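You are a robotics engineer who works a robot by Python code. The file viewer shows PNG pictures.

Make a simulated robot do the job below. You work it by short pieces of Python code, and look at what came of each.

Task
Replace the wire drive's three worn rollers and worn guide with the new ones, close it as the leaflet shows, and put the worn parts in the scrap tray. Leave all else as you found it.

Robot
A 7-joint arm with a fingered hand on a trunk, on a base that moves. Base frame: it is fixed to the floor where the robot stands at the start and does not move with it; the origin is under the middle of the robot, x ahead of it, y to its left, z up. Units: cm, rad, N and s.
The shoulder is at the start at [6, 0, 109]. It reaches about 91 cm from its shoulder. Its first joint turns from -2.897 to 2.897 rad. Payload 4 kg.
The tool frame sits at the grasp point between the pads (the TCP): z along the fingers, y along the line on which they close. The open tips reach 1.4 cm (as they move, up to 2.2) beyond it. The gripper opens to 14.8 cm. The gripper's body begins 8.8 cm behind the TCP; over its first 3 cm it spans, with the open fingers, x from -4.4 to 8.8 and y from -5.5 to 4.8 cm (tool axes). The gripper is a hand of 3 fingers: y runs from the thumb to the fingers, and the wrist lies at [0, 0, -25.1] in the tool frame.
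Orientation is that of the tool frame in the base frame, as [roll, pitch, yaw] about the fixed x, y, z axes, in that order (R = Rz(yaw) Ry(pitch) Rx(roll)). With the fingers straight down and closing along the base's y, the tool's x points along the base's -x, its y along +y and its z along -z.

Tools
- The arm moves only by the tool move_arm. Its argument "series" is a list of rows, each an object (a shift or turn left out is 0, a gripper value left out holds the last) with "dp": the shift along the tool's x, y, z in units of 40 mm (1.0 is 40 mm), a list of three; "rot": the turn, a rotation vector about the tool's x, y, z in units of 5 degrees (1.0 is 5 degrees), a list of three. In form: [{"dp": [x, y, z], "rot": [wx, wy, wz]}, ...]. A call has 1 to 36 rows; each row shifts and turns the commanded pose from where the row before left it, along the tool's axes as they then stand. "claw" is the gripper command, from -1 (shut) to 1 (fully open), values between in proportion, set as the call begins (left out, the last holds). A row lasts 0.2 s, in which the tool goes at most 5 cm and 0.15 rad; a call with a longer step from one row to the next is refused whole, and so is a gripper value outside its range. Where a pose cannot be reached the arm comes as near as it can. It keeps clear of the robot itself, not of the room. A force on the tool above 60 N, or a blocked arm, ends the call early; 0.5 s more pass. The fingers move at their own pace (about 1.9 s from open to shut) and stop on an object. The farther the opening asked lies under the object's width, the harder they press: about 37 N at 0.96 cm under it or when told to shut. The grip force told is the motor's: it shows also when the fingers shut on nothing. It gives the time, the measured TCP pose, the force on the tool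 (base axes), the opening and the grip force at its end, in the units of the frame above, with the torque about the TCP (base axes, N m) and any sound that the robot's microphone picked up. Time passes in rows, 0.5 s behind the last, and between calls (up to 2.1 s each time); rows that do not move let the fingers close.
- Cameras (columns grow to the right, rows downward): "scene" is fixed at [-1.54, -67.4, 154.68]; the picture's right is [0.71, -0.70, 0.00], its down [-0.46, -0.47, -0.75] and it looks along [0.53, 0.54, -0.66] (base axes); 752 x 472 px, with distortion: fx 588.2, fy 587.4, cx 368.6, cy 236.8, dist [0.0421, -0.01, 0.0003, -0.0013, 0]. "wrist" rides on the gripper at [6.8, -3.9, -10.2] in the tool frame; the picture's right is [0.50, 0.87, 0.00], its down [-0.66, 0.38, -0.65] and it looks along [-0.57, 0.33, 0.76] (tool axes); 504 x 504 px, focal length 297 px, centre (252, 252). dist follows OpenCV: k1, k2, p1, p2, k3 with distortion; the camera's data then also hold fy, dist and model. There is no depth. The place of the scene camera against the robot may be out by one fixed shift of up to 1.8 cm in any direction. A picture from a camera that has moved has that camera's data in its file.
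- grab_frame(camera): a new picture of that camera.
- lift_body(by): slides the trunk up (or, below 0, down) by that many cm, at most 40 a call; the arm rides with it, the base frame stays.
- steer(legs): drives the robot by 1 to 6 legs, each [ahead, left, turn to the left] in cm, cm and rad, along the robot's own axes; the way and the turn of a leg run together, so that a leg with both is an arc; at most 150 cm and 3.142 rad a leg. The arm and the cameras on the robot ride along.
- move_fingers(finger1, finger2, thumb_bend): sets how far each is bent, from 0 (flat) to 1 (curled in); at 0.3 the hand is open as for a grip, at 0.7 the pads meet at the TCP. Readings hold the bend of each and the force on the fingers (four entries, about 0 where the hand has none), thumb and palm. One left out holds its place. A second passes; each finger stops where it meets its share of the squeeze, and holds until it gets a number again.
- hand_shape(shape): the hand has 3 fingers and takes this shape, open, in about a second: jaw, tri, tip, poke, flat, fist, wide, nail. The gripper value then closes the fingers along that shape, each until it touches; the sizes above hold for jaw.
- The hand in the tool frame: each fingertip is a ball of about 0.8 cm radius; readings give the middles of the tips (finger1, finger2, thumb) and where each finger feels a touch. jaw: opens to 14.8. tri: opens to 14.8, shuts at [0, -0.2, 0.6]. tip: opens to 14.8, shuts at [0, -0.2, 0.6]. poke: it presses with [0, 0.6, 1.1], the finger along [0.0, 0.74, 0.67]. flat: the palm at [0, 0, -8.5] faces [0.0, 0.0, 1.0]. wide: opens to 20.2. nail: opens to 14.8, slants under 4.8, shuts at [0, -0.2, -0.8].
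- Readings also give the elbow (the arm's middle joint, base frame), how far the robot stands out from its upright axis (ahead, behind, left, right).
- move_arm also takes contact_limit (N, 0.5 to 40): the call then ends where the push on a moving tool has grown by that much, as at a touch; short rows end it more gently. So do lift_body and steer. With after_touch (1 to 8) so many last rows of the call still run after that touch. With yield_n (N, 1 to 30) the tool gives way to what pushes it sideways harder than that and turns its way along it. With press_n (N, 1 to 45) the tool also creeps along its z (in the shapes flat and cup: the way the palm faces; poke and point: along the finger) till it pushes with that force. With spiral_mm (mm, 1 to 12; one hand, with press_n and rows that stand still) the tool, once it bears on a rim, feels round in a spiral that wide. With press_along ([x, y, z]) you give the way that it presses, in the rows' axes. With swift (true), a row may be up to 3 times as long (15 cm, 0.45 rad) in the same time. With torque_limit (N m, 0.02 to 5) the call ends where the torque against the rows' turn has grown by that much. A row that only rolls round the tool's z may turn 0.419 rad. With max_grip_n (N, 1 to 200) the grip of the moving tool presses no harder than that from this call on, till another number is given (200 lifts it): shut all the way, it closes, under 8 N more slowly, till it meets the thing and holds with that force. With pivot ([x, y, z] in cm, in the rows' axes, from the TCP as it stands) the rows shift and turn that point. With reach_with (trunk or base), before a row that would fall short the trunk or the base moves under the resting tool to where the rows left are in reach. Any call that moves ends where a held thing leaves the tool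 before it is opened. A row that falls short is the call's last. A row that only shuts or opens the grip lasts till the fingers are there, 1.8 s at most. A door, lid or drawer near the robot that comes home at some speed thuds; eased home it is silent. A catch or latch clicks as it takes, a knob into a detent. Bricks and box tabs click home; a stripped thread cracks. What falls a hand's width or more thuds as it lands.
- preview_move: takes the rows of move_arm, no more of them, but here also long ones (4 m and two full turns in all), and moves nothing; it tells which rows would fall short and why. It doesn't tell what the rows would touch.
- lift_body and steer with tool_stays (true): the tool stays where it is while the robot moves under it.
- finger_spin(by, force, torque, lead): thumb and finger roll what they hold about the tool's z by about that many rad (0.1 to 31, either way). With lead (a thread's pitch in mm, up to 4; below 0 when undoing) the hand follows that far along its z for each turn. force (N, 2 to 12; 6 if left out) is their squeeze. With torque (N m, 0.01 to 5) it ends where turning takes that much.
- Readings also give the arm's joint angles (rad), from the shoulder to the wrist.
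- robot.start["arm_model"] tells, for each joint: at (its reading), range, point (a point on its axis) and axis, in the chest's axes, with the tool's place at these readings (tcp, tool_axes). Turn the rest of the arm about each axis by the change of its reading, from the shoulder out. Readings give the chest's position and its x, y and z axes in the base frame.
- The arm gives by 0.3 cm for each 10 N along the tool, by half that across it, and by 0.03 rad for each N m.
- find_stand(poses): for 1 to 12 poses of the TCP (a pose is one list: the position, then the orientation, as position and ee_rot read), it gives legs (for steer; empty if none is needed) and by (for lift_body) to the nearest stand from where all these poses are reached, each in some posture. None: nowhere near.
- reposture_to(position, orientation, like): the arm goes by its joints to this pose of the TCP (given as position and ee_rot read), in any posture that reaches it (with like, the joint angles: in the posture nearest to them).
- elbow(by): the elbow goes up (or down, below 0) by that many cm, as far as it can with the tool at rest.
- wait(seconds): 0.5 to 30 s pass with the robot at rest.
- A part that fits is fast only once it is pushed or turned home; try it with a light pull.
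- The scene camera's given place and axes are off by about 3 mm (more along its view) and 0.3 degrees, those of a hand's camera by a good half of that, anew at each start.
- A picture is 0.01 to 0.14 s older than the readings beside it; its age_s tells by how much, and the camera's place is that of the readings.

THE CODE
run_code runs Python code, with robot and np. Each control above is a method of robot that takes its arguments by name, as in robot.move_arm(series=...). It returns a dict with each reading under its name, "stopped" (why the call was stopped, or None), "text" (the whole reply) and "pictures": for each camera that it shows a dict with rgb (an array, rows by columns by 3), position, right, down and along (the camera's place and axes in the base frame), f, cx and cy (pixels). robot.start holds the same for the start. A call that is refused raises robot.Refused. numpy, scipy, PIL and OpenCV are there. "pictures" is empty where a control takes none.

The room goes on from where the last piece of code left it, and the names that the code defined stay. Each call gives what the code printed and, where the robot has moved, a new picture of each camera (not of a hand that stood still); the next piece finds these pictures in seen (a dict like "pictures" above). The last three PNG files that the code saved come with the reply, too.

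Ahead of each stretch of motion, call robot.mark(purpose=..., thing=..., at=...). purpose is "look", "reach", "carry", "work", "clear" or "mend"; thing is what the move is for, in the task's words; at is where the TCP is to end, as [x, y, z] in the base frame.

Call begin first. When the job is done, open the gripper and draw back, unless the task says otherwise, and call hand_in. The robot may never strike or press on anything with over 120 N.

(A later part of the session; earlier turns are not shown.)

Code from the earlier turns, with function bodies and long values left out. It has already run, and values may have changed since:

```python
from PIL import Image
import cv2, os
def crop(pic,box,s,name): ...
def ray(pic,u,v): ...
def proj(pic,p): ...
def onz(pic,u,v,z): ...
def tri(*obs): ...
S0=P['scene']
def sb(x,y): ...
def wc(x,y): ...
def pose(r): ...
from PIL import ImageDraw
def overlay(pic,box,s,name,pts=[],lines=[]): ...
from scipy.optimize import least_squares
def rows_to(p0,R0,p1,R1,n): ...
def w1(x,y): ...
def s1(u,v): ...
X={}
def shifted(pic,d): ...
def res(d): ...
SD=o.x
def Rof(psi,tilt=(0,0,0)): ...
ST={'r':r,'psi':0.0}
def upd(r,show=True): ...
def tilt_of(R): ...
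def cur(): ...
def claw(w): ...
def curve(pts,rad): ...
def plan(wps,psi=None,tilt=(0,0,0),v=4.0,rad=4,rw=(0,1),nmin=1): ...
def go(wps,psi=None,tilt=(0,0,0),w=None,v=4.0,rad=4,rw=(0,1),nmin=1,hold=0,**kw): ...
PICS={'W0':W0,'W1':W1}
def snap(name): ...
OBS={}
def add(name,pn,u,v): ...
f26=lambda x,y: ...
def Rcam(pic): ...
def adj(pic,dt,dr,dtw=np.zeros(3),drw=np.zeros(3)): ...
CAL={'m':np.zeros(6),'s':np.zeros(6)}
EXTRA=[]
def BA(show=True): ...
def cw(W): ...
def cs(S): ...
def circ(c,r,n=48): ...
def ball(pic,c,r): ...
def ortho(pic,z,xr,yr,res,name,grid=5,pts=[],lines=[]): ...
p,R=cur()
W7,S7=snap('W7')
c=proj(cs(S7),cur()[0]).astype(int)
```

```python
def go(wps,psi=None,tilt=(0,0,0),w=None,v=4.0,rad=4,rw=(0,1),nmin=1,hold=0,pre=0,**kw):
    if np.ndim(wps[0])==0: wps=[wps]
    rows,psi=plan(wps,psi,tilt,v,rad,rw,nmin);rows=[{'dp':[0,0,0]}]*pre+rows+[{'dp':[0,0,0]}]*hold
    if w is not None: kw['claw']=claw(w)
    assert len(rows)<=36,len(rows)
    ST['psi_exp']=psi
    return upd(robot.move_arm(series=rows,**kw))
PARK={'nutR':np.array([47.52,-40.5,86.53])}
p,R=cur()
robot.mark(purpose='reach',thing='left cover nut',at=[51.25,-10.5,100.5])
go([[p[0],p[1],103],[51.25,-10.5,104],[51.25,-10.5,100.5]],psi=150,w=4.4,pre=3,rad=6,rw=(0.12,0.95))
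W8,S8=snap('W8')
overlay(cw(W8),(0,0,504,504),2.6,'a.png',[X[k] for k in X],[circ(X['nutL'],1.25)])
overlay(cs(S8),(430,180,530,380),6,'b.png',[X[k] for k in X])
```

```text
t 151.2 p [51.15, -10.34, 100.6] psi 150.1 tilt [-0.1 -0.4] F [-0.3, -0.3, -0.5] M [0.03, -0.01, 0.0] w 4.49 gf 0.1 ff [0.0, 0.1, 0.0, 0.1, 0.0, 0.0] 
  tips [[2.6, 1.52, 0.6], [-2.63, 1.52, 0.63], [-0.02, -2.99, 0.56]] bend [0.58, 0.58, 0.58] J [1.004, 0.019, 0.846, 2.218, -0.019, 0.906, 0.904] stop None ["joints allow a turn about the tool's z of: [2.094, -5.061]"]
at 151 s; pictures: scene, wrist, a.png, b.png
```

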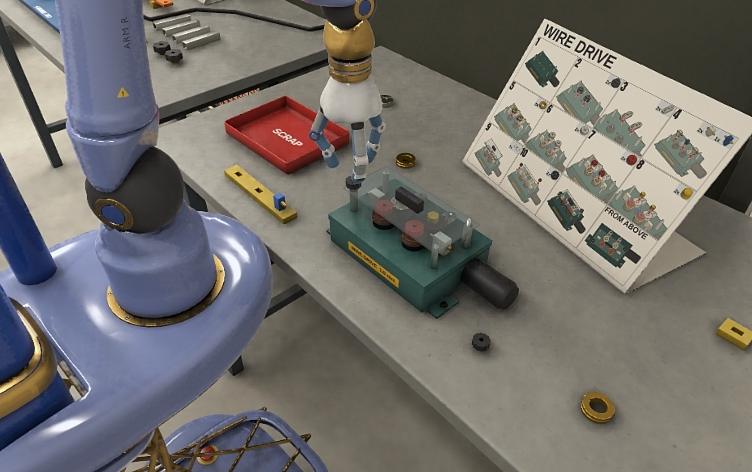

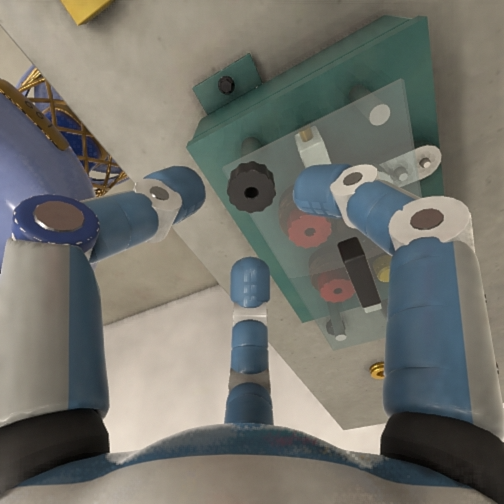

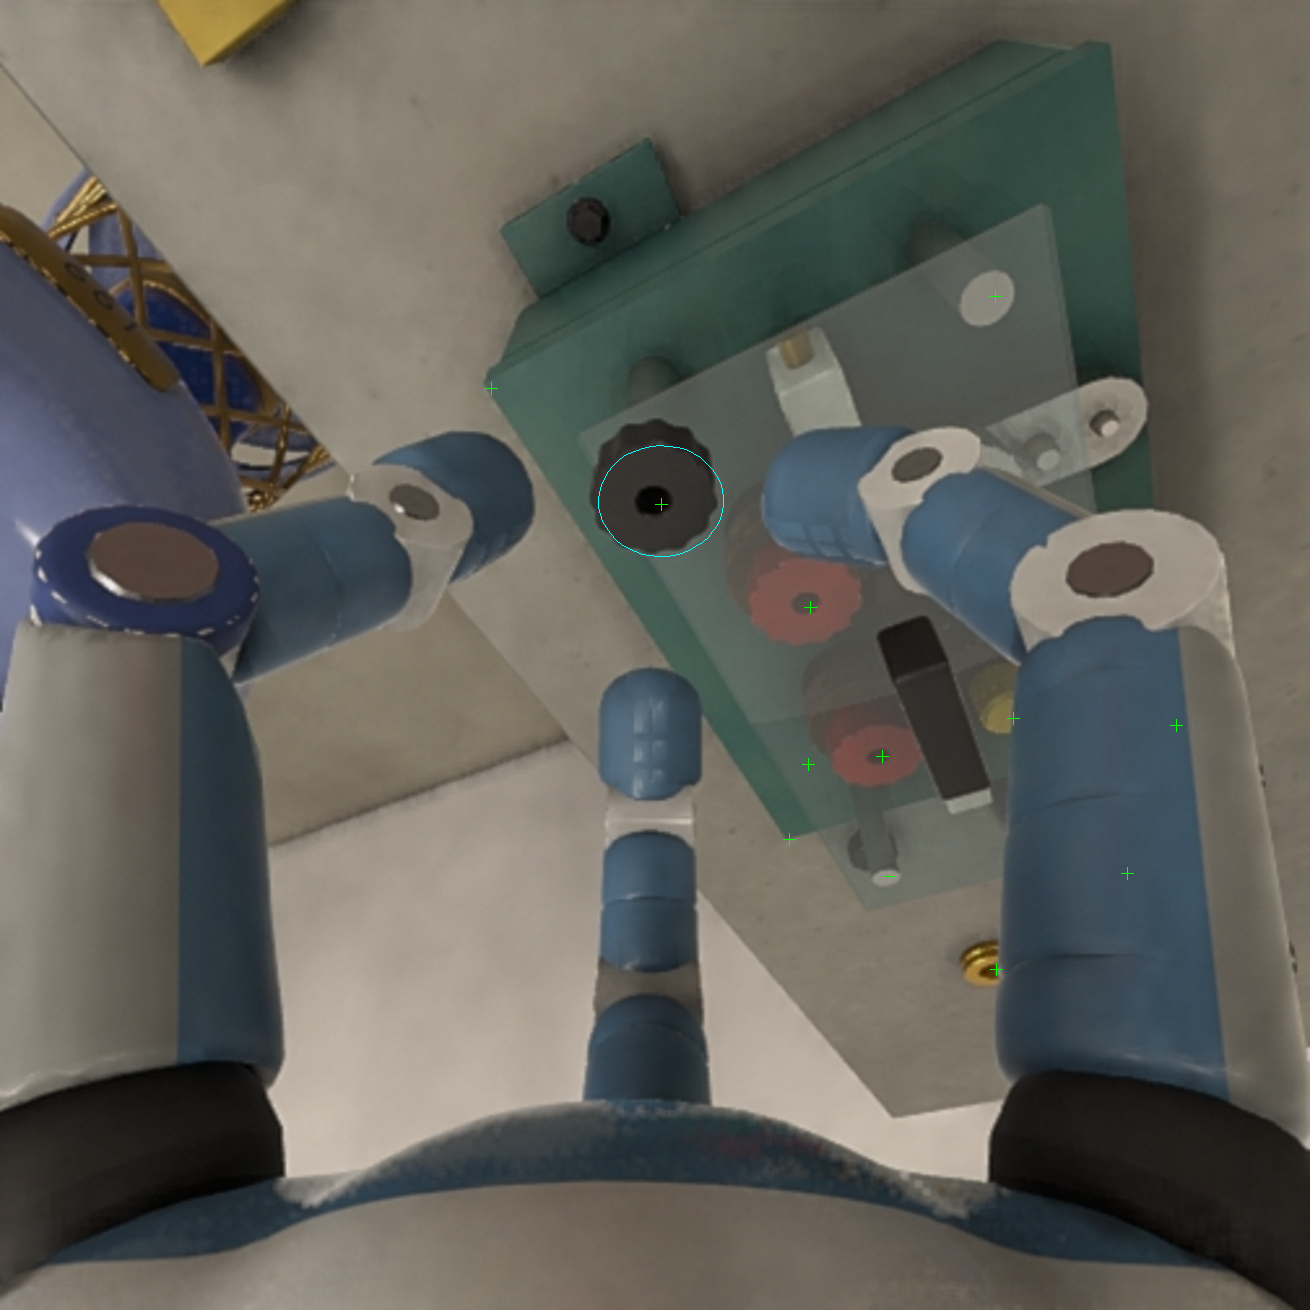

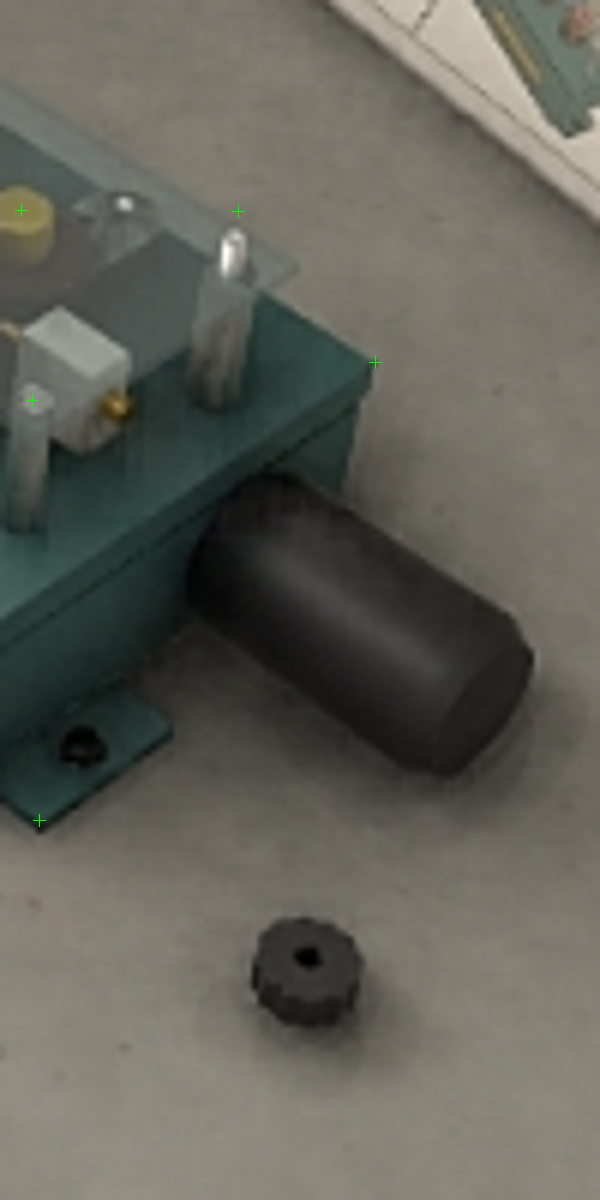

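```python
import inspect
for k,xy in {'nutL':(652,500),'postFL':(987,298),'redL':(806,603),'redR':(877,755),'postNR':(885,877),'cNL':(484,382),'cNR':(787,838)}.items(): add(k,'W8',*f26(*xy))
f4=lambda x,y:(130+x/4-0.5,120+y/4-0.5)
add('cFR','W5',*f4(178,176));add('yelR','W5',*f4(729,565));add('postNR','W5',402.3,140);add('cNR','W5',455,31.5)
def BA(show=True):
    names=[k for k in OBS if len(OBS[k])>=2];pn=sorted({o[0] for k in names for o in OBS[k]}-{'S'})
    Sb=shifted(S0,SD)
    def cams(x):
        c={'S':adj(Sb,x[6:9],x[9:12])}
        for i,n in enumerate(pn):
            q=adj(PICS[n],x[:3],x[3:6]);t=PICS[n]['tcp'][0];dr=x[15+6*i:18+6*i]
            c[n]=adj(q,np.zeros(3),np.zeros(3),x[12+6*i:15+6*i]+np.cross(dr,q['position']-t),dr)
        return c
    n0=12+6*len(pn);c=cams(np.zeros(n0))
    x0=np.r_[np.zeros(n0),np.concatenate([tri(*[(c[o[0]],o[1],o[2]) for o in OBS[k]])[0] for k in names])]
    sig=np.r_[[.15]*3,[.003]*3,[1.5]*3,[.006]*3,([.09]*3+[.003]*3)*len(pn)]
    def f(x):
        c=cams(x);rr=[x[:n0]/sig]
        for j,k in enumerate(names):
            for o in OBS[k]: rr.append((proj(c[o[0]],x[n0+3*j:n0+3*j+3])-o[1:])/0.5)
        for e in EXTRA: rr.append(np.atleast_1d(e(x,c,{k:x[n0+3*j:n0+3*j+3] for j,k in enumerate(names)})))
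        return np.concatenate(rr)
    o=least_squares(f,x0,loss='soft_l1',f_scale=2,x_scale='jac');x=o.x;c=cams(x)
    CAL['m']=x[:6];CAL['s']=x[6:12];CAL['c']=c;CAL['d']={n:x[12+6*i:18+6*i] for i,n in enumerate(pn)}
    for j,k in enumerate(names):
        X[k]=x[n0+3*j:n0+3*j+3]
        if show: print(k,X[k].round(2),[(ob[0],round(float(np.linalg.norm(proj(c[ob[0]],X[k])-ob[1:])),1)) for ob in OBS[k]])
    print('mount',x[:6].round(4),'scene',x[6:12].round(4))
    if show:
        for i,n in enumerate(pn): print(n,x[12+6*i:18+6*i].round(3))
BA()
t=onz(cw(W8),*f26(652,500),X['nutL'][2]-CAL['d']['W8'][2]);print(t,cur()[0])
robot.mark(purpose='reach',thing='left cover nut',at=[t[0],t[1],97.3])
r=go([t[0],t[1],t[2]+0.1],v=1.0,contact_limit=4)
if r['stopped'] is None:
    robot.mark(purpose='work',thing='undo left cover nut',at=[t[0],t[1],98])
    upd(robot.finger_spin(by=-31,lead=-0.8,force=6))
W9,S9=snap('W9')
overlay(cw(W9),(130,120,380,370),4,'b.png',[],[circ(X['nutL'],1.25)])
```

```text
nutR [ 57.37 -29.08  97.08] [('W0', 0.2), ('W1', 0.1), ('S', 0.1), ('W2', 0.1)]
nutL [ 51.21 -10.37  97.09] [('W0', 0.3), ('W1', 0.2), ('S', 0.2), ('W8', 0.1)]
redR [ 52.06 -23.01  94.52] [('W0', 0.4), ('W1', 0.1), ('S', 0.1), ('W2', 0.1), ('W8', 0.2)]
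redL [ 52.44 -16.26  94.58] [('W0', 0.4), ('W1', 0.2), ('S', 0.4), ('W8', 0.1)]
yelR [ 56.17 -23.32  94.44] [('W0', 0.4), ('W1', 0.3), ('S', 0.4), ('W5', 0.3)]
postNR [ 50.22 -28.73  95.07] [('W0', 0.4), ('W1', 0.5), ('S', 0.4), ('W2', 0.2), ('W8', 0.4), ('W5', 0.2)]
postFL [ 58.4  -10.78  95.1 ] [('W0', 0.1), ('W1', 0.2), ('S', 0.3), ('W8', 0.0)]
cNL [47.36 -8.23 90.83] [('W0', 0.9), ('W1', 0.4), ('S', 0.3), ('W8', 0.1)]
cFR [ 61.47 -31.26  90.88] [('W0', 0.3), ('W1', 0.3), ('S', 0.1), ('W2', 0.4), ('W5', 0.2)]
foot [ 47.05 -32.62  85.44] [('W0', 0.2), ('W1', 0.2), ('S', 0.1)]
steel [88.7  18.75 85.5 ] [('W0', 0.2), ('W1', 0.2), ('S', 0.2)]
brass2 [ 50.08 -57.14  86.06] [('W2', 0.1), ('S', 0.1)]
cNR [ 46.17 -30.45  90.94] [('W2', 0.2), ('S', 0.1), ('W8', 0.4), ('W5', 0.1)]
mount [ 1.722e-01  4.660e-02  4.500e-02 -3.400e-03 -1.000e-04 -2.100e-03] scene [-1.278e-01 -5.650e-01  2.300e-02 -2.600e-03  3.000e-04  1.400e-03]
W0 [-0.002 -0.006  0.043  0.001 -0.002 -0.   ]
W1 [ 0.027  0.01   0.044  0.    -0.002  0.   ]
W2 [-0.019 -0.005 -0.06   0.     0.     0.002]
W5 [-0.041  0.017  0.008 -0.001  0.    -0.   ]
W8 [ 0.035 -0.017 -0.037  0.     0.    -0.   ]
[ 51.17004374 -10.34703852  97.12924042] [ 51.15 -10.34 100.6 ]
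t 153.0 p [51.28, -10.51, 97.36] psi 150.1 tilt [0.3 0. ] F [0.0, 0.4, 0.3] M [-0.03, 0.0, -0.03] w 4.49 gf 0.0 ff [0.0, 0.1, 0.0, 0.0, 0.0, 0.1] 
  tips [[2.6, 1.52, 0.6], [-2.63, 1.52, 0.63], [-0.02, -2.99, 0.56]] bend [0.58, 0.58, 0.58] J [1.07, 0.136, 0.948, 2.258, -0.145, 0.812, 1.023] stop None ["joints allow a turn about the tool's z of: [2.094, -5.061]"]
t 218.3 p [51.18, -10.39, 97.48] psi 239.9 tilt [-0.2  0.4] F [0.4, -0.3, -0.4] M [0.03, 0.02, 0.04] w 2.91 gf 0.1 ff [0.0, 0.0, 0.1, 0.1, 0.0, 0.1] 
  tips [[2.05, 1.15, 0.63], [-1.93, 1.03, 0.74], [0.03, -2.28, 0.6]] bend [0.62, 0.62, 0.62] J [1.459, 0.723, 1.655, 2.255, -0.82, 1.134, -3.011] stop None ['mean force: [-0.01, -0.11, 0.14]', 'fingers rolled: -17.279', 'strokes: 6']
at 218 s; pictures: scene, wrist, b.png
```

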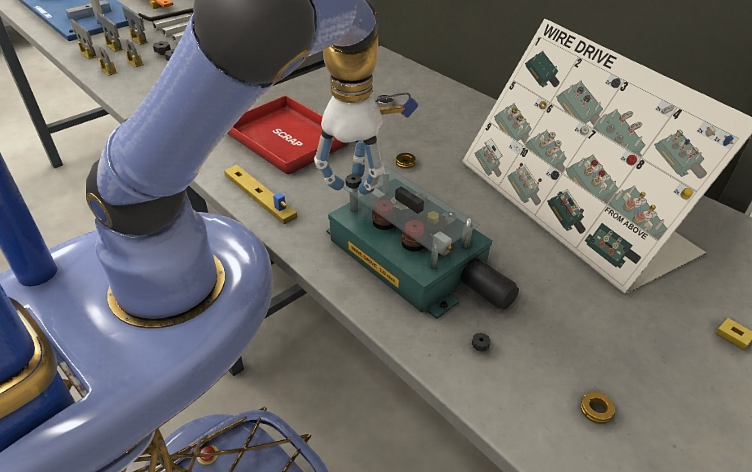

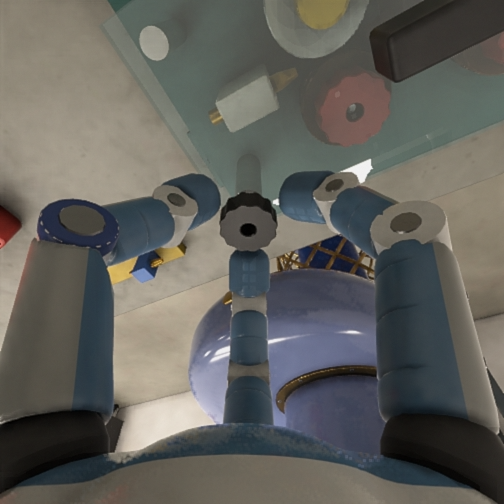

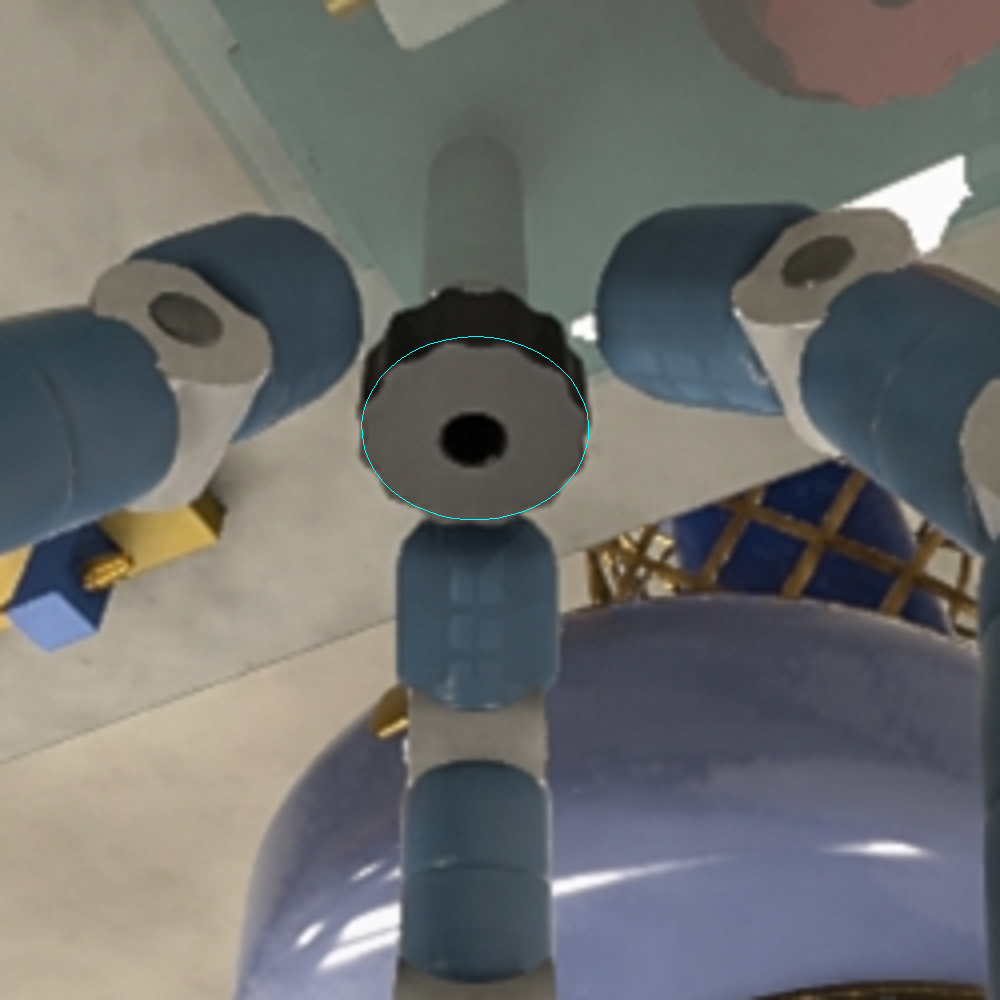

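```python
_upd=upd
def upd(r,show=True):
    p=np.array(r['position']);c=np.array(r['chest position'])+6*np.array(r['chest axes'][0])
    hd=np.degrees(np.arctan2(p[1]-c[1],p[0]-c[0]))
    ST['psi_exp']=np.degrees(r['joint angles'][6])+130-(hd+41.7)
    return _upd(r,show)
upd(ST['r'])
upd(robot.finger_spin(by=-18,lead=-0.8,force=6))
W10,S10=snap('W10')
overlay(cw(W10),(130,120,380,370),4,'b.png',[],[circ(X['nutL'],1.25)])
```

```text
t 218.3 p [51.18, -10.39, 97.48] psi -120.1 tilt [-0.2  0.4] F [0.4, -0.3, -0.4] M [0.03, 0.02, 0.04] w 2.91 gf 0.1 ff [0.0, 0.0, 0.1, 0.1, 0.0, 0.1] 
  tips [[2.05, 1.15, 0.63], [-1.93, 1.03, 0.74], [0.03, -2.28, 0.6]] bend [0.62, 0.62, 0.62] J [1.459, 0.723, 1.655, 2.255, -0.82, 1.134, -3.011] stop None ['mean force: [-0.01, -0.11, 0.14]', 'fingers rolled: -17.279', 'strokes: 6']
t 261.2 p [51.09, -10.37, 98.19] psi -119.6 tilt [-0.4  0.8] F [-0.1, 0.8, 0.1] M [0.0, 0.01, 0.02] w 2.03 gf 5.0 ff [4.4, 4.6, 0.1, 0.0, 4.6, 0.0] 
  tips [[1.48, 0.83, 0.62], [-1.53, 0.89, 0.6], [0.02, -1.75, 0.65]] bend [0.65, 0.65, 0.64] J [1.449, 0.81, 1.705, 2.241, -0.871, 1.225, -2.948] stop it has come off its thread and is still held ['touch: [[1.1, 0.59, 0.57], [-1.02, 0.6, 0.64], [-0.09, -1.19, 0.58]]', 'fingers rolled: -9.425', 'strokes: 4', 'stopped: it has come off its thread and is still held']
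at 261 s; pictures: scene, wrist, b.png
```

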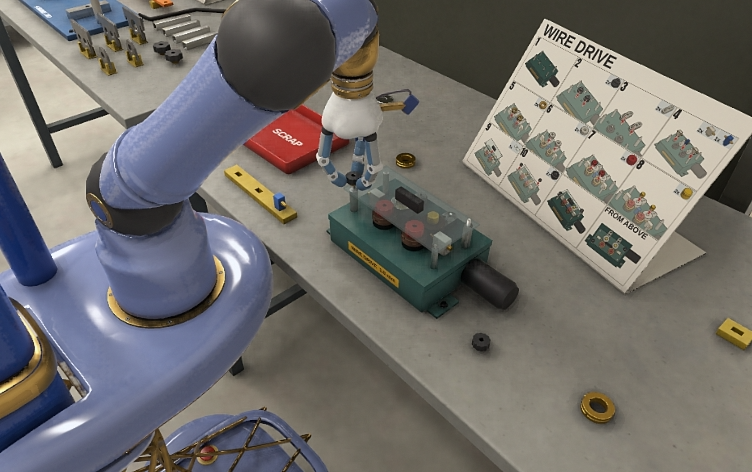

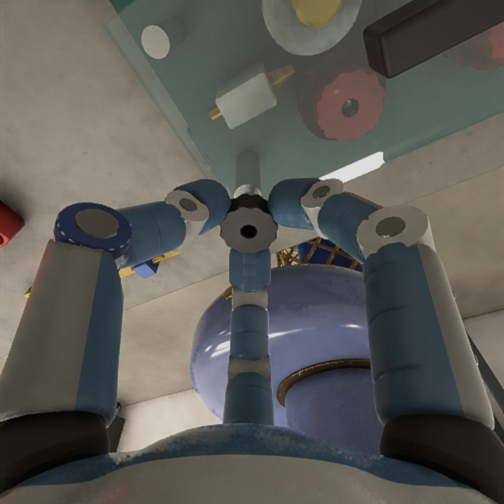

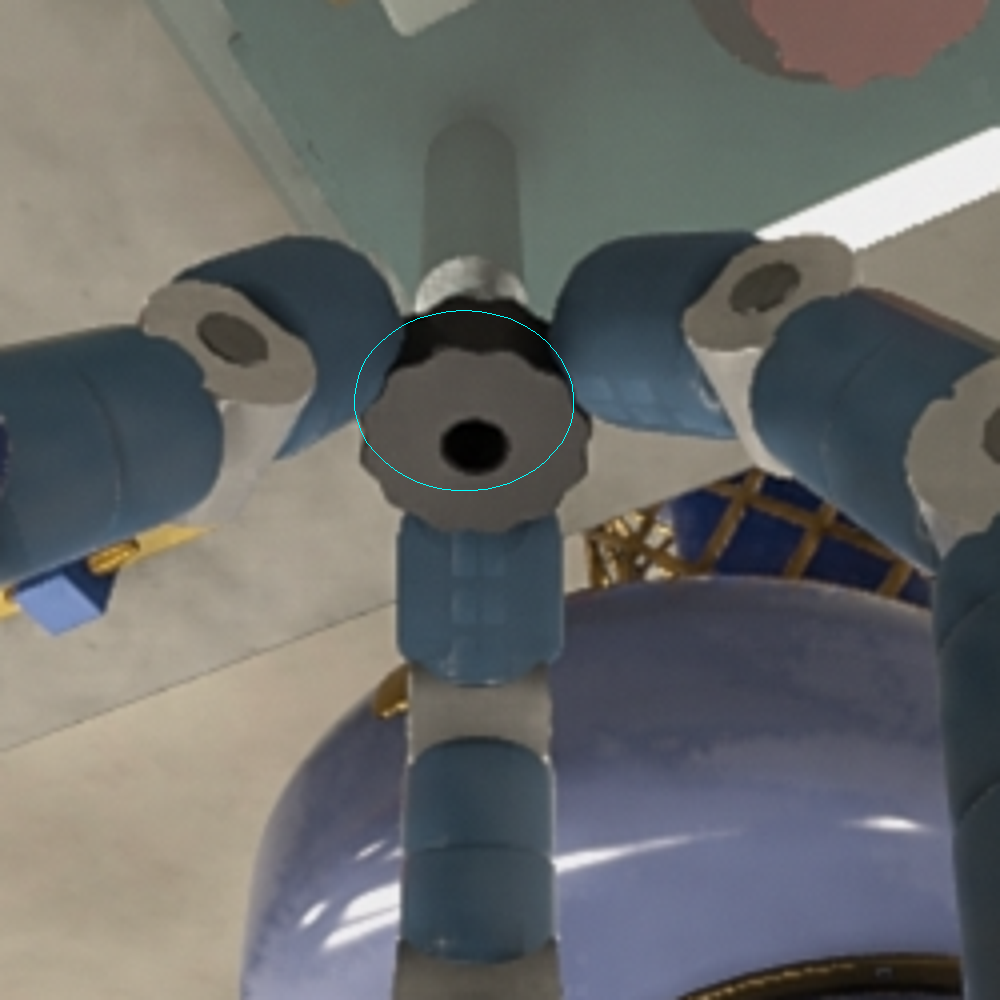

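```python
robot.mark(purpose='carry',thing='left cover nut to the table',at=[54.5,0.5,86.55])
p,R=cur()
go([[p[0],p[1],102],[54.5,0.5,101.5],[54.5,0.5,87.6]],psi=0,rad=5,rw=(0.08,0.95),max_grip_n=15)
p,R=cur()
go([p[0],p[1],86.1],v=0.4,contact_limit=2.5)
PARK['nutL']=cur()[0]
W11,S11=snap('W11')
for n,box in (('W1',(240,190,320,255)),('W8',(325,225,395,325))):
    crop(PICS[n],box,12,'a.png' if n=='W1' else 'b.png')
crop(PICS['SW8'],(385,178,435,222),18,'c.png')
```

```text
t 265.3 p [54.47, 0.36, 87.59] psi -0.3 tilt [ 0.  -0.1] F [0.6, -0.3, -0.3] M [0.01, 0.01, -0.02] w 1.99 gf 10.5 ff [10.3, 9.7, 0.0, 0.0, 9.9, 0.0] 
  tips [[1.48, 0.83, 0.62], [-1.53, 0.89, 0.6], [0.02, -1.75, 0.65]] bend [0.65, 0.65, 0.64] J [0.593, 0.536, 0.871, 2.236, -0.689, 0.658, -0.796] stop None ['touch: [[1.08, 0.61, 0.61], [-1.05, 0.7, 0.54], [0.04, -1.17, 0.5]]', "joints allow a turn about the tool's z of: [5.411, -2.618]"]
t 266.9 p [54.48, 0.46, 86.53] psi -0.4 tilt [ 0.  -0.2] F [0.4, 0.2, 0.8] M [-0.02, 0.04, -0.04] w 2.0 gf 12.8 ff [12.0, 12.9, 0.1, 0.0, 12.5, 0.0] 
  tips [[1.48, 0.83, 0.62], [-1.53, 0.89, 0.6], [0.02, -1.75, 0.65]] bend [0.65, 0.65, 0.64] J [0.559, 0.56, 0.834, 2.236, -0.724, 0.635, -0.768] stop stopped in row 6: the force on the tool changed by as much as was asked; the commanded pose now lies on the row's line, as far along as the tool got ['touch: [[1.07, 0.54, 0.69], [-0.95, 0.61, 0.58], [0.02, -1.17, 0.59]]', "joints allow a turn about the tool's z of: [5.411, -2.618]", "stopped in row 6: the force on the tool changed by as much as was asked; the commanded pose now lies on the row's line, as far along as the tool got"]
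at 267 s; pictures: scene, wrist, a.png, b.png, c.png
```

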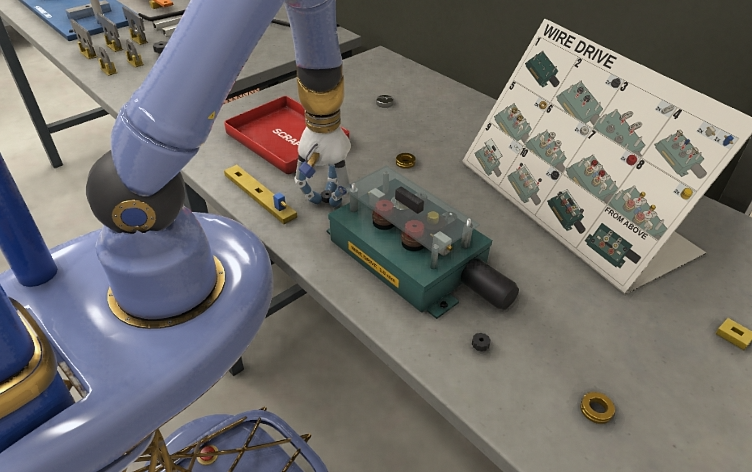

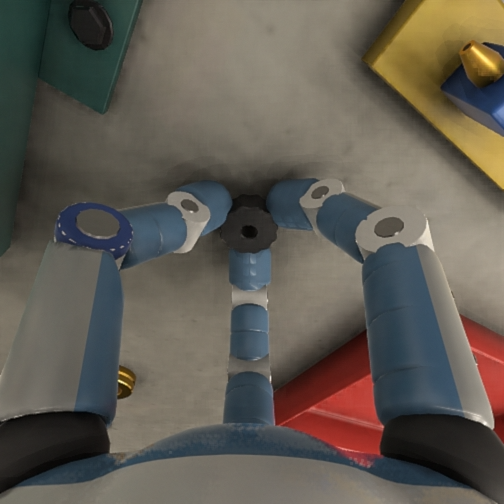

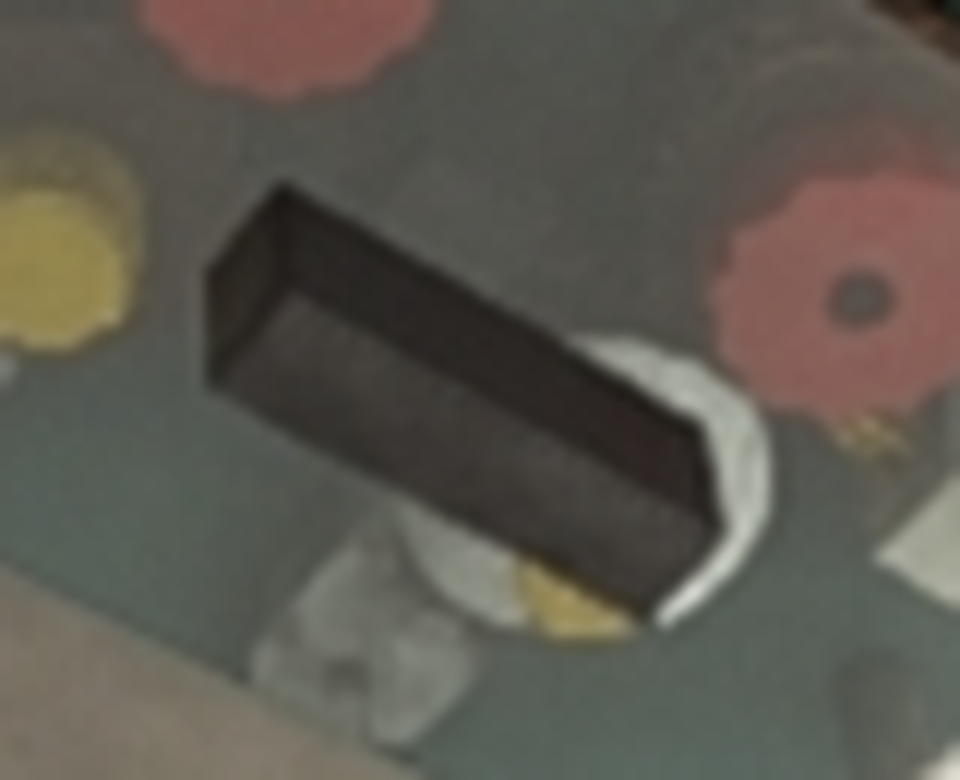

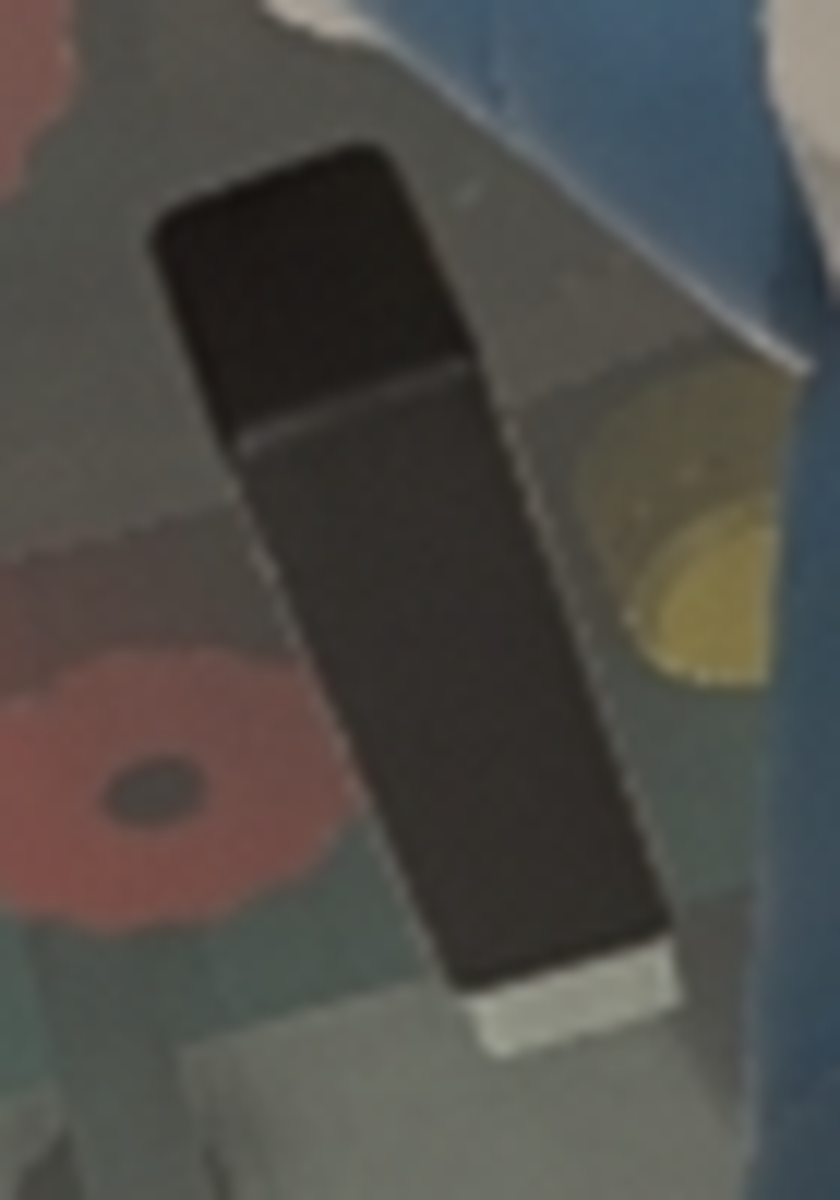

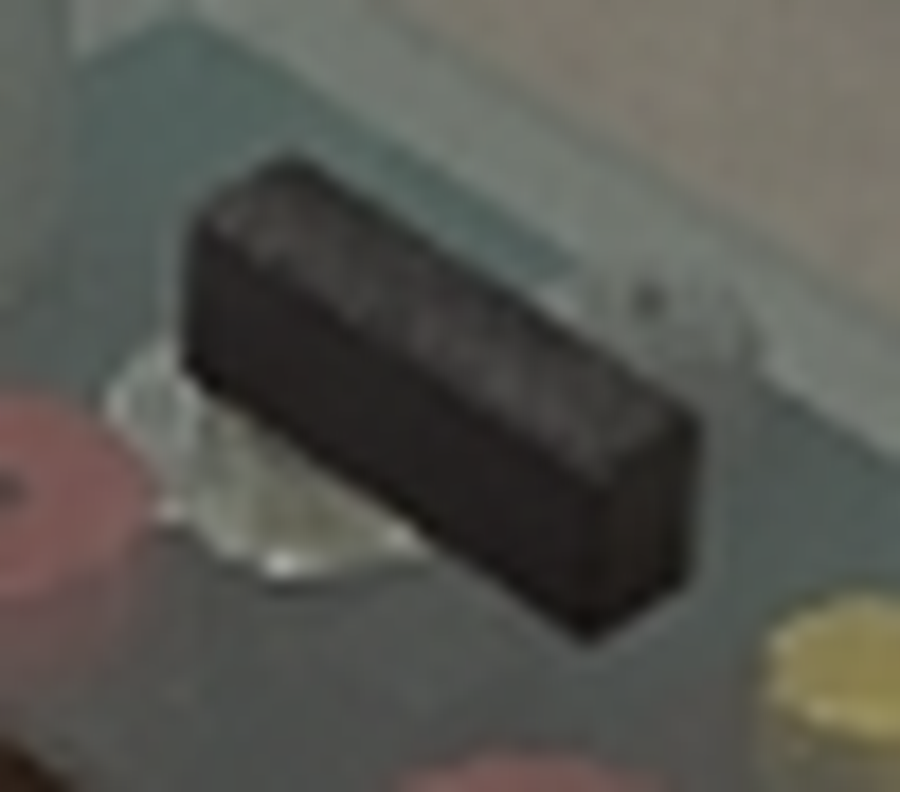

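```python
fa=lambda x,y:(240+x/12-.5,190+y/12-.5)
fb=lambda x,y:(325+x/12-.5,225+y/12-.5)
fc=lambda x,y:(385+x/18-.5,178+y/18-.5)
C=CAL['c']
H={'NR':tri((C['W1'],*fa(290,288)),(C['W8'],*fb(457,1000)),(C['S'],*fc(600,490))),
'FR':tri((C['W1'],*fa(208,385)),(C['W8'],*fb(678,935)),(C['S'],*fc(702,418))),
'NL':tri((C['W1'],*fa(727,525)),(C['W8'],*fb(222,455)),(C['S'],*fc(185,215))),
'FL':tri((C['W1'],*fa(652,625)),(C['W8'],*fb(478,355)),(C['S'],*fc(288,148))),
'bNR':tri((C['W1'],*fa(283,175)),(C['S'],*fc(592,648)))}
print(H)
hc=np.mean([H[k][0] for k in ('NR','FR','NL','FL')],0);print(hc,(X['nutL']+X['nutR'])/2,(X['postNR']+X['postFL'])/2)
d=X['cNL']-X['cNR'];print(np.degrees(np.arctan2(-d[0],d[1])));d=X['cFR']-X['cNR'];print(np.degrees(np.arctan2(d[1],d[0])))
d=X['redL']-X['redR'];print(np.degrees(np.arctan2(-d[0],d[1])))
p,R=cur()
robot.mark(purpose='reach',thing='handle of the cover',at=[hc[0],hc[1],100.5])
go([[p[0],p[1],103],[hc[0],hc[1],103.5],[hc[0],hc[1],100.5]],psi=93.1,w=3.6,pre=3,rad=6,rw=(0.12,0.95))
W12,S12=snap('W12')
overlay(cw(W12),(0,0,504,504),2.6,'a.png',[X[k] for k in X]+[H[k][0] for k in H])
```

```text
{'NR': (array([ 53.52, -22.25,  97.4 ]), [0.09, 0.06, 0.09]), 'FR': (array([ 54.8 , -22.29,  97.43]), [0.03, 0.06, 0.05]), 'NL': (array([ 53.74, -17.28,  97.41]), [0.01, 0.05, 0.03]), 'FL': (array([ 55.07, -17.23,  97.44]), [0.04, 0.05, 0.03]), 'bNR': (array([ 53.63, -22.16,  95.44]), [0.04, 0.04])}
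[ 54.2825 -19.7625  97.42  ] [ 54.28871066 -19.72138602  97.08856354] [ 54.30894312 -19.7539906   95.08912453]
-3.0597706898821206
-3.0368830060060197
-3.293698101511727
t 271.7 p [54.24, -19.54, 100.32] psi 93.4 tilt [-0.1  0.3] F [0.0, 0.5, -0.2] M [0.0, 0.01, -0.02] w 3.64 gf 0.0 ff [0.0, 0.0, 0.0, 0.0, 0.1, 0.0] 
  tips [[2.28, 1.28, 0.55], [-2.19, 1.26, 0.53], [0.01, -2.63, 0.53]] bend [0.6, 0.6, 0.6] J [1.061, 0.223, 0.745, 2.023, -0.187, 0.965, -0.161] stop None ["joints allow a turn about the tool's z of: [3.316, -3.665]"]
at 272 s; pictures: scene, wrist, a.png
```

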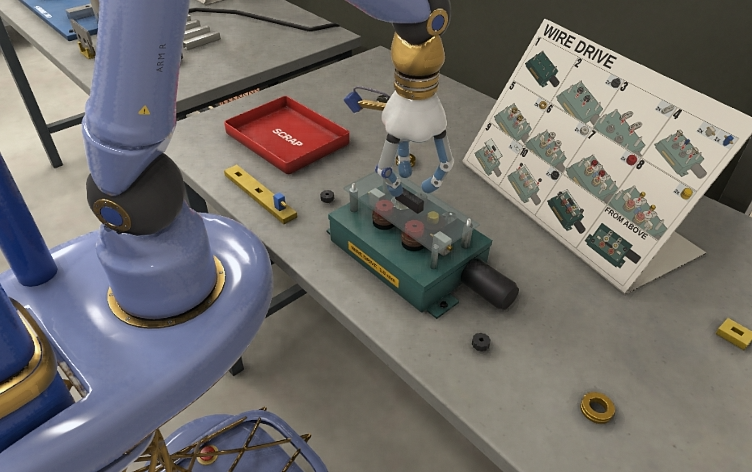

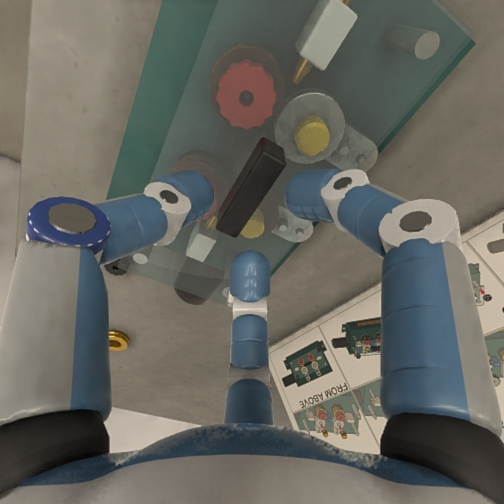

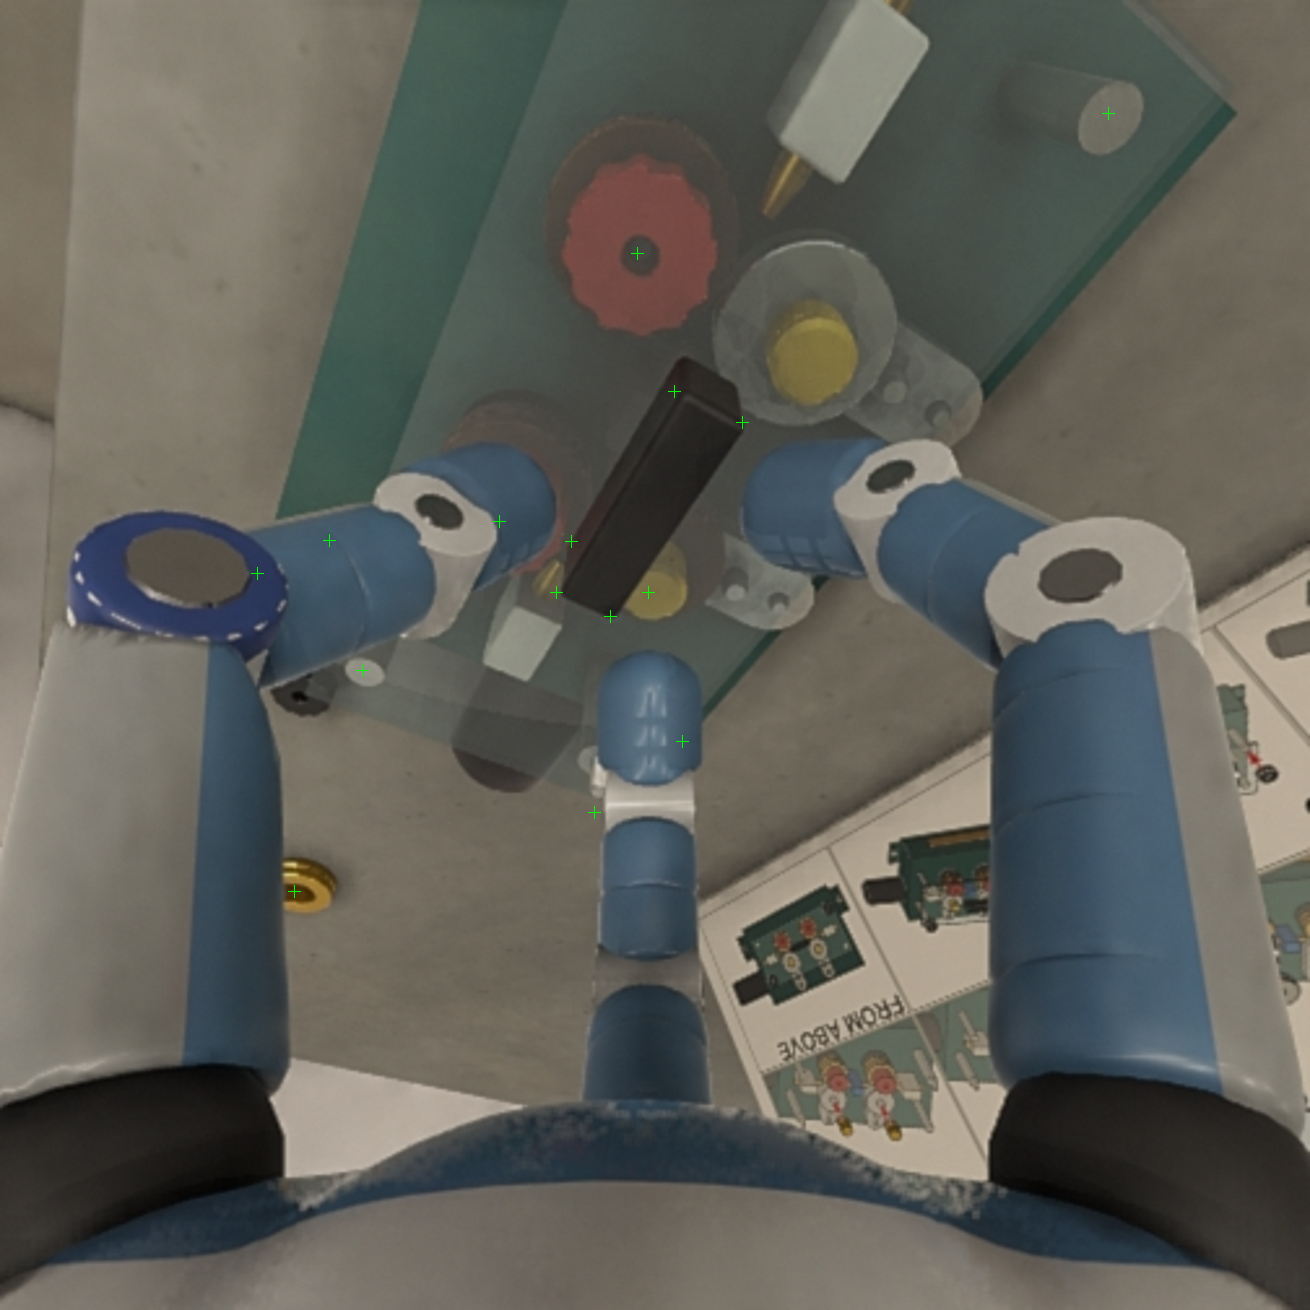

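```python
ANG=np.radians(-3.1);U=np.array([np.cos(ANG),np.sin(ANG),0]);V=np.array([-np.sin(ANG),np.cos(ANG),0]);Z=np.array([0,0,1.])
O=np.array([54.29,-19.74,0])
def D(u,v,z): return O+u*U+v*V+z*Z
def toD(p): q=np.array(p)-O;return np.array([q@U,q@V,q[2]])
for k in X: print(k,toD(X[k]).round(2))
t=D(0.55,0,97.1)+np.array([-0.03,0.05,-0.05])
robot.mark(purpose='reach',thing='handle of the cover',at=t.tolist())
r=go(t,psi=93.1,w=5.2,v=1.0,pre=1,contact_limit=4)
if r['stopped'] is None:
    upd(robot.move_arm(series=[{'dp':[0,0,0]}],claw=-1,max_grip_n=12))
W13,S13=snap('W13')
overlay(cw(W13),(130,120,380,370),4,'a.png',[H[k][0] for k in H])
```

```text
nutR [ 3.58 -9.16 97.08]
nutL [-3.59  9.19 97.09]
redR [-2.05 -3.38 94.52]
redL [-2.03  3.38 94.58]
yelR [ 2.07 -3.48 94.44]
postNR [-3.58 -9.19 95.07]
postFL [ 3.62  9.17 95.1 ]
cNL [-7.54 11.12 90.83]
cFR [  7.79 -11.11  90.88]
foot [ -6.54 -13.25  85.44]
leaf [28.07 11.89 84.48]
steel [32.28 40.3  85.5 ]
brass2 [ -2.18 -37.57  86.06]
cNR [ -7.53 -11.13  90.94]
t 274.1 p [54.82, -19.95, 97.17] psi 92.9 tilt [-0.1  0.3] F [0.3, -0.1, 0.7] M [0.02, 0.01, 0.0] w 5.21 gf 0.0 ff [0.1, 0.1, 0.0, 0.0, 0.0, 0.0] 
  tips [[2.96, 1.67, 0.59], [-3.03, 1.72, 0.61], [0.02, -3.4, 0.56]] bend [0.56, 0.56, 0.56] J [1.016, 0.302, 0.712, 2.044, -0.257, 0.885, -0.11] stop None ["joints allow a turn about the tool's z of: [3.316, -3.665]"]
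t 275.8 p [54.83, -19.93, 97.19] psi 92.9 tilt [-0.1  0.3] F [-0.1, 0.6, 0.3] M [-0.01, 0.01, -0.02] w 1.95 gf 0.1 ff [0.7, 0.3, 0.1, 0.0, 0.5, 0.0] 
  tips [[1.36, 0.8, 0.6], [-1.48, 0.84, 0.66], [-0.01, -2.16, 0.6]] bend [0.66, 0.66, 0.64] J [1.016, 0.302, 0.712, 2.044, -0.257, 0.885, -0.11] stop None ['mean force: [0.0, 0.11, 0.06]', 'touch: [[1.45, 0.06, 0.57], -, [-0.01, -1.35, 0.6]]', "joints allow a turn about the tool's z of: [3.316, -3.665]"]
at 276 s; pictures: scene, wrist, a.png
```

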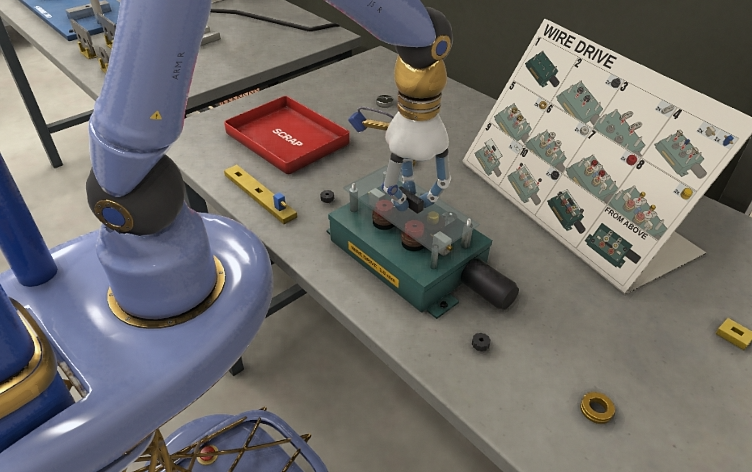

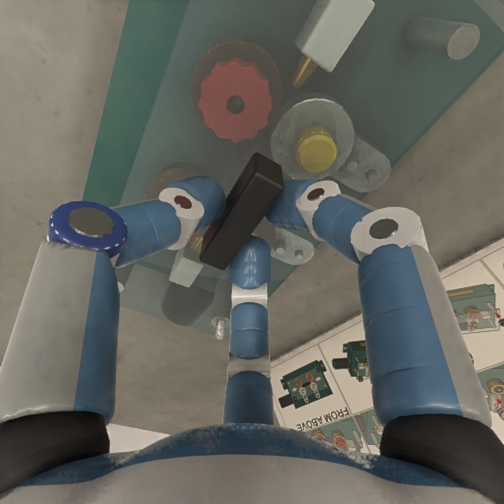

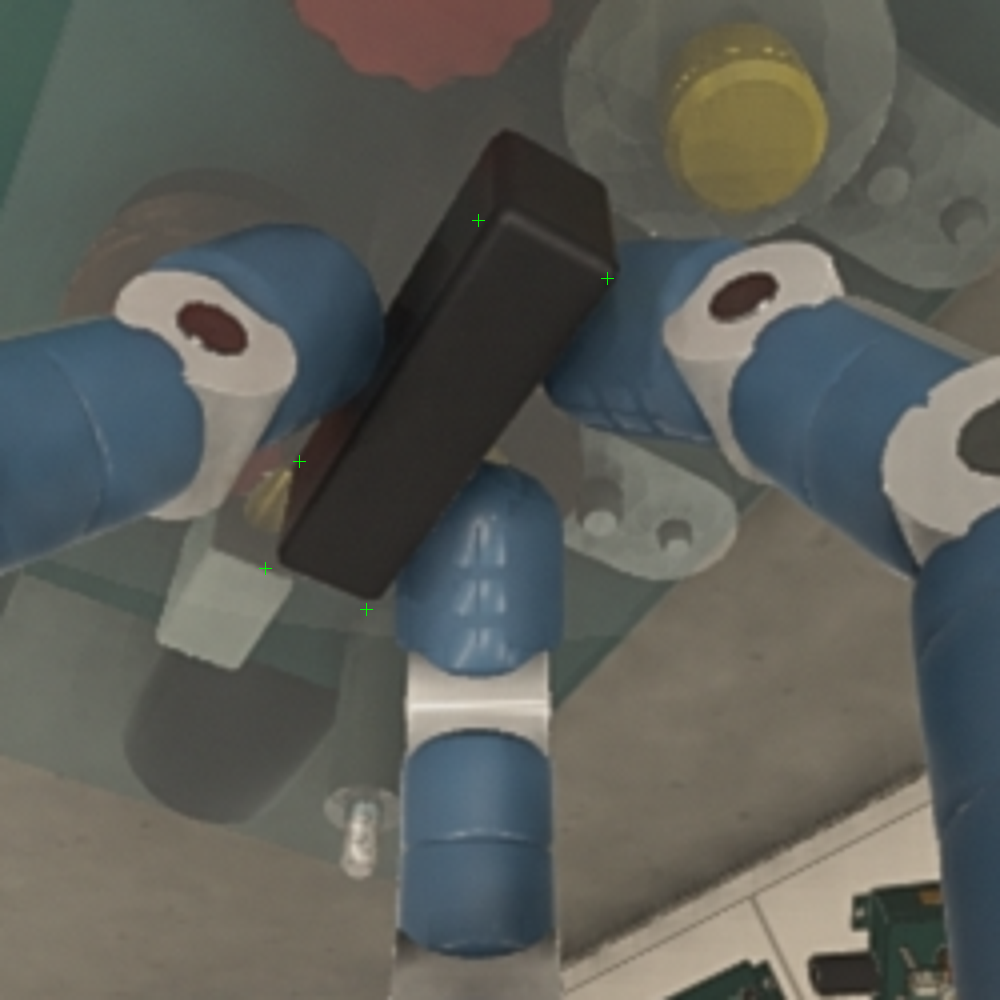

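```python
robot.mark(purpose='carry',thing='cover off its studs',at=[54.83,-19.93,100])
upd(robot.wait(seconds=1.2))
COVER0=cur()
p,R=cur()
go([p[0],p[1],p[2]+2.8],v=0.7,contact_limit=8)
W14,S14=snap('W14')
overlay(cs(S14),(330,150,490,290),7,'a.png')
```

```text
t 277.0 p [54.79, -19.9, 97.16] psi 92.9 tilt [-0.1  0.3] F [-1.1, 1.3, 0.7] M [0.04, 0.05, 0.02] w 1.41 gf 12.3 ff [9.8, 7.7, 0.0, 0.0, 12.6, 0.0] 
  tips [[0.44, 0.58, 0.54], [-0.82, 0.59, 0.34], [0.02, -1.92, 0.57]] bend [0.71, 0.7, 0.64] J [1.016, 0.302, 0.712, 2.046, -0.257, 0.885, -0.11] stop None ['mean force: [0.33, 1.19, 0.79]', 'touch: [[0.31, 0.18, 0.52], [-0.55, 0.24, 0.38], [0.03, -1.37, 0.61]]']
t 278.6 p [54.83, -20.03, 100.02] psi 92.8 tilt [ 0.2 -0.2] F [0.9, 0.1, -0.6] M [-0.02, 0.03, 0.01] w 1.34 gf 11.5 ff [11.4, 7.5, 0.0, 0.0, 13.1, 0.0] 
  tips [[0.41, 0.51, 0.47], [-0.81, 0.46, 0.3], [0.02, -1.92, 0.57]] bend [0.71, 0.7, 0.64] J [1.045, 0.244, 0.73, 2.009, -0.194, 0.955, -0.169] stop None ['touch: [[0.24, 0.04, 0.53], [-0.59, 0.18, 0.44], [0.01, -1.36, 0.59]]', "joints allow a turn about the tool's z of: [3.316, -3.665]"]
at 279 s; pictures: scene, wrist, a.png
```

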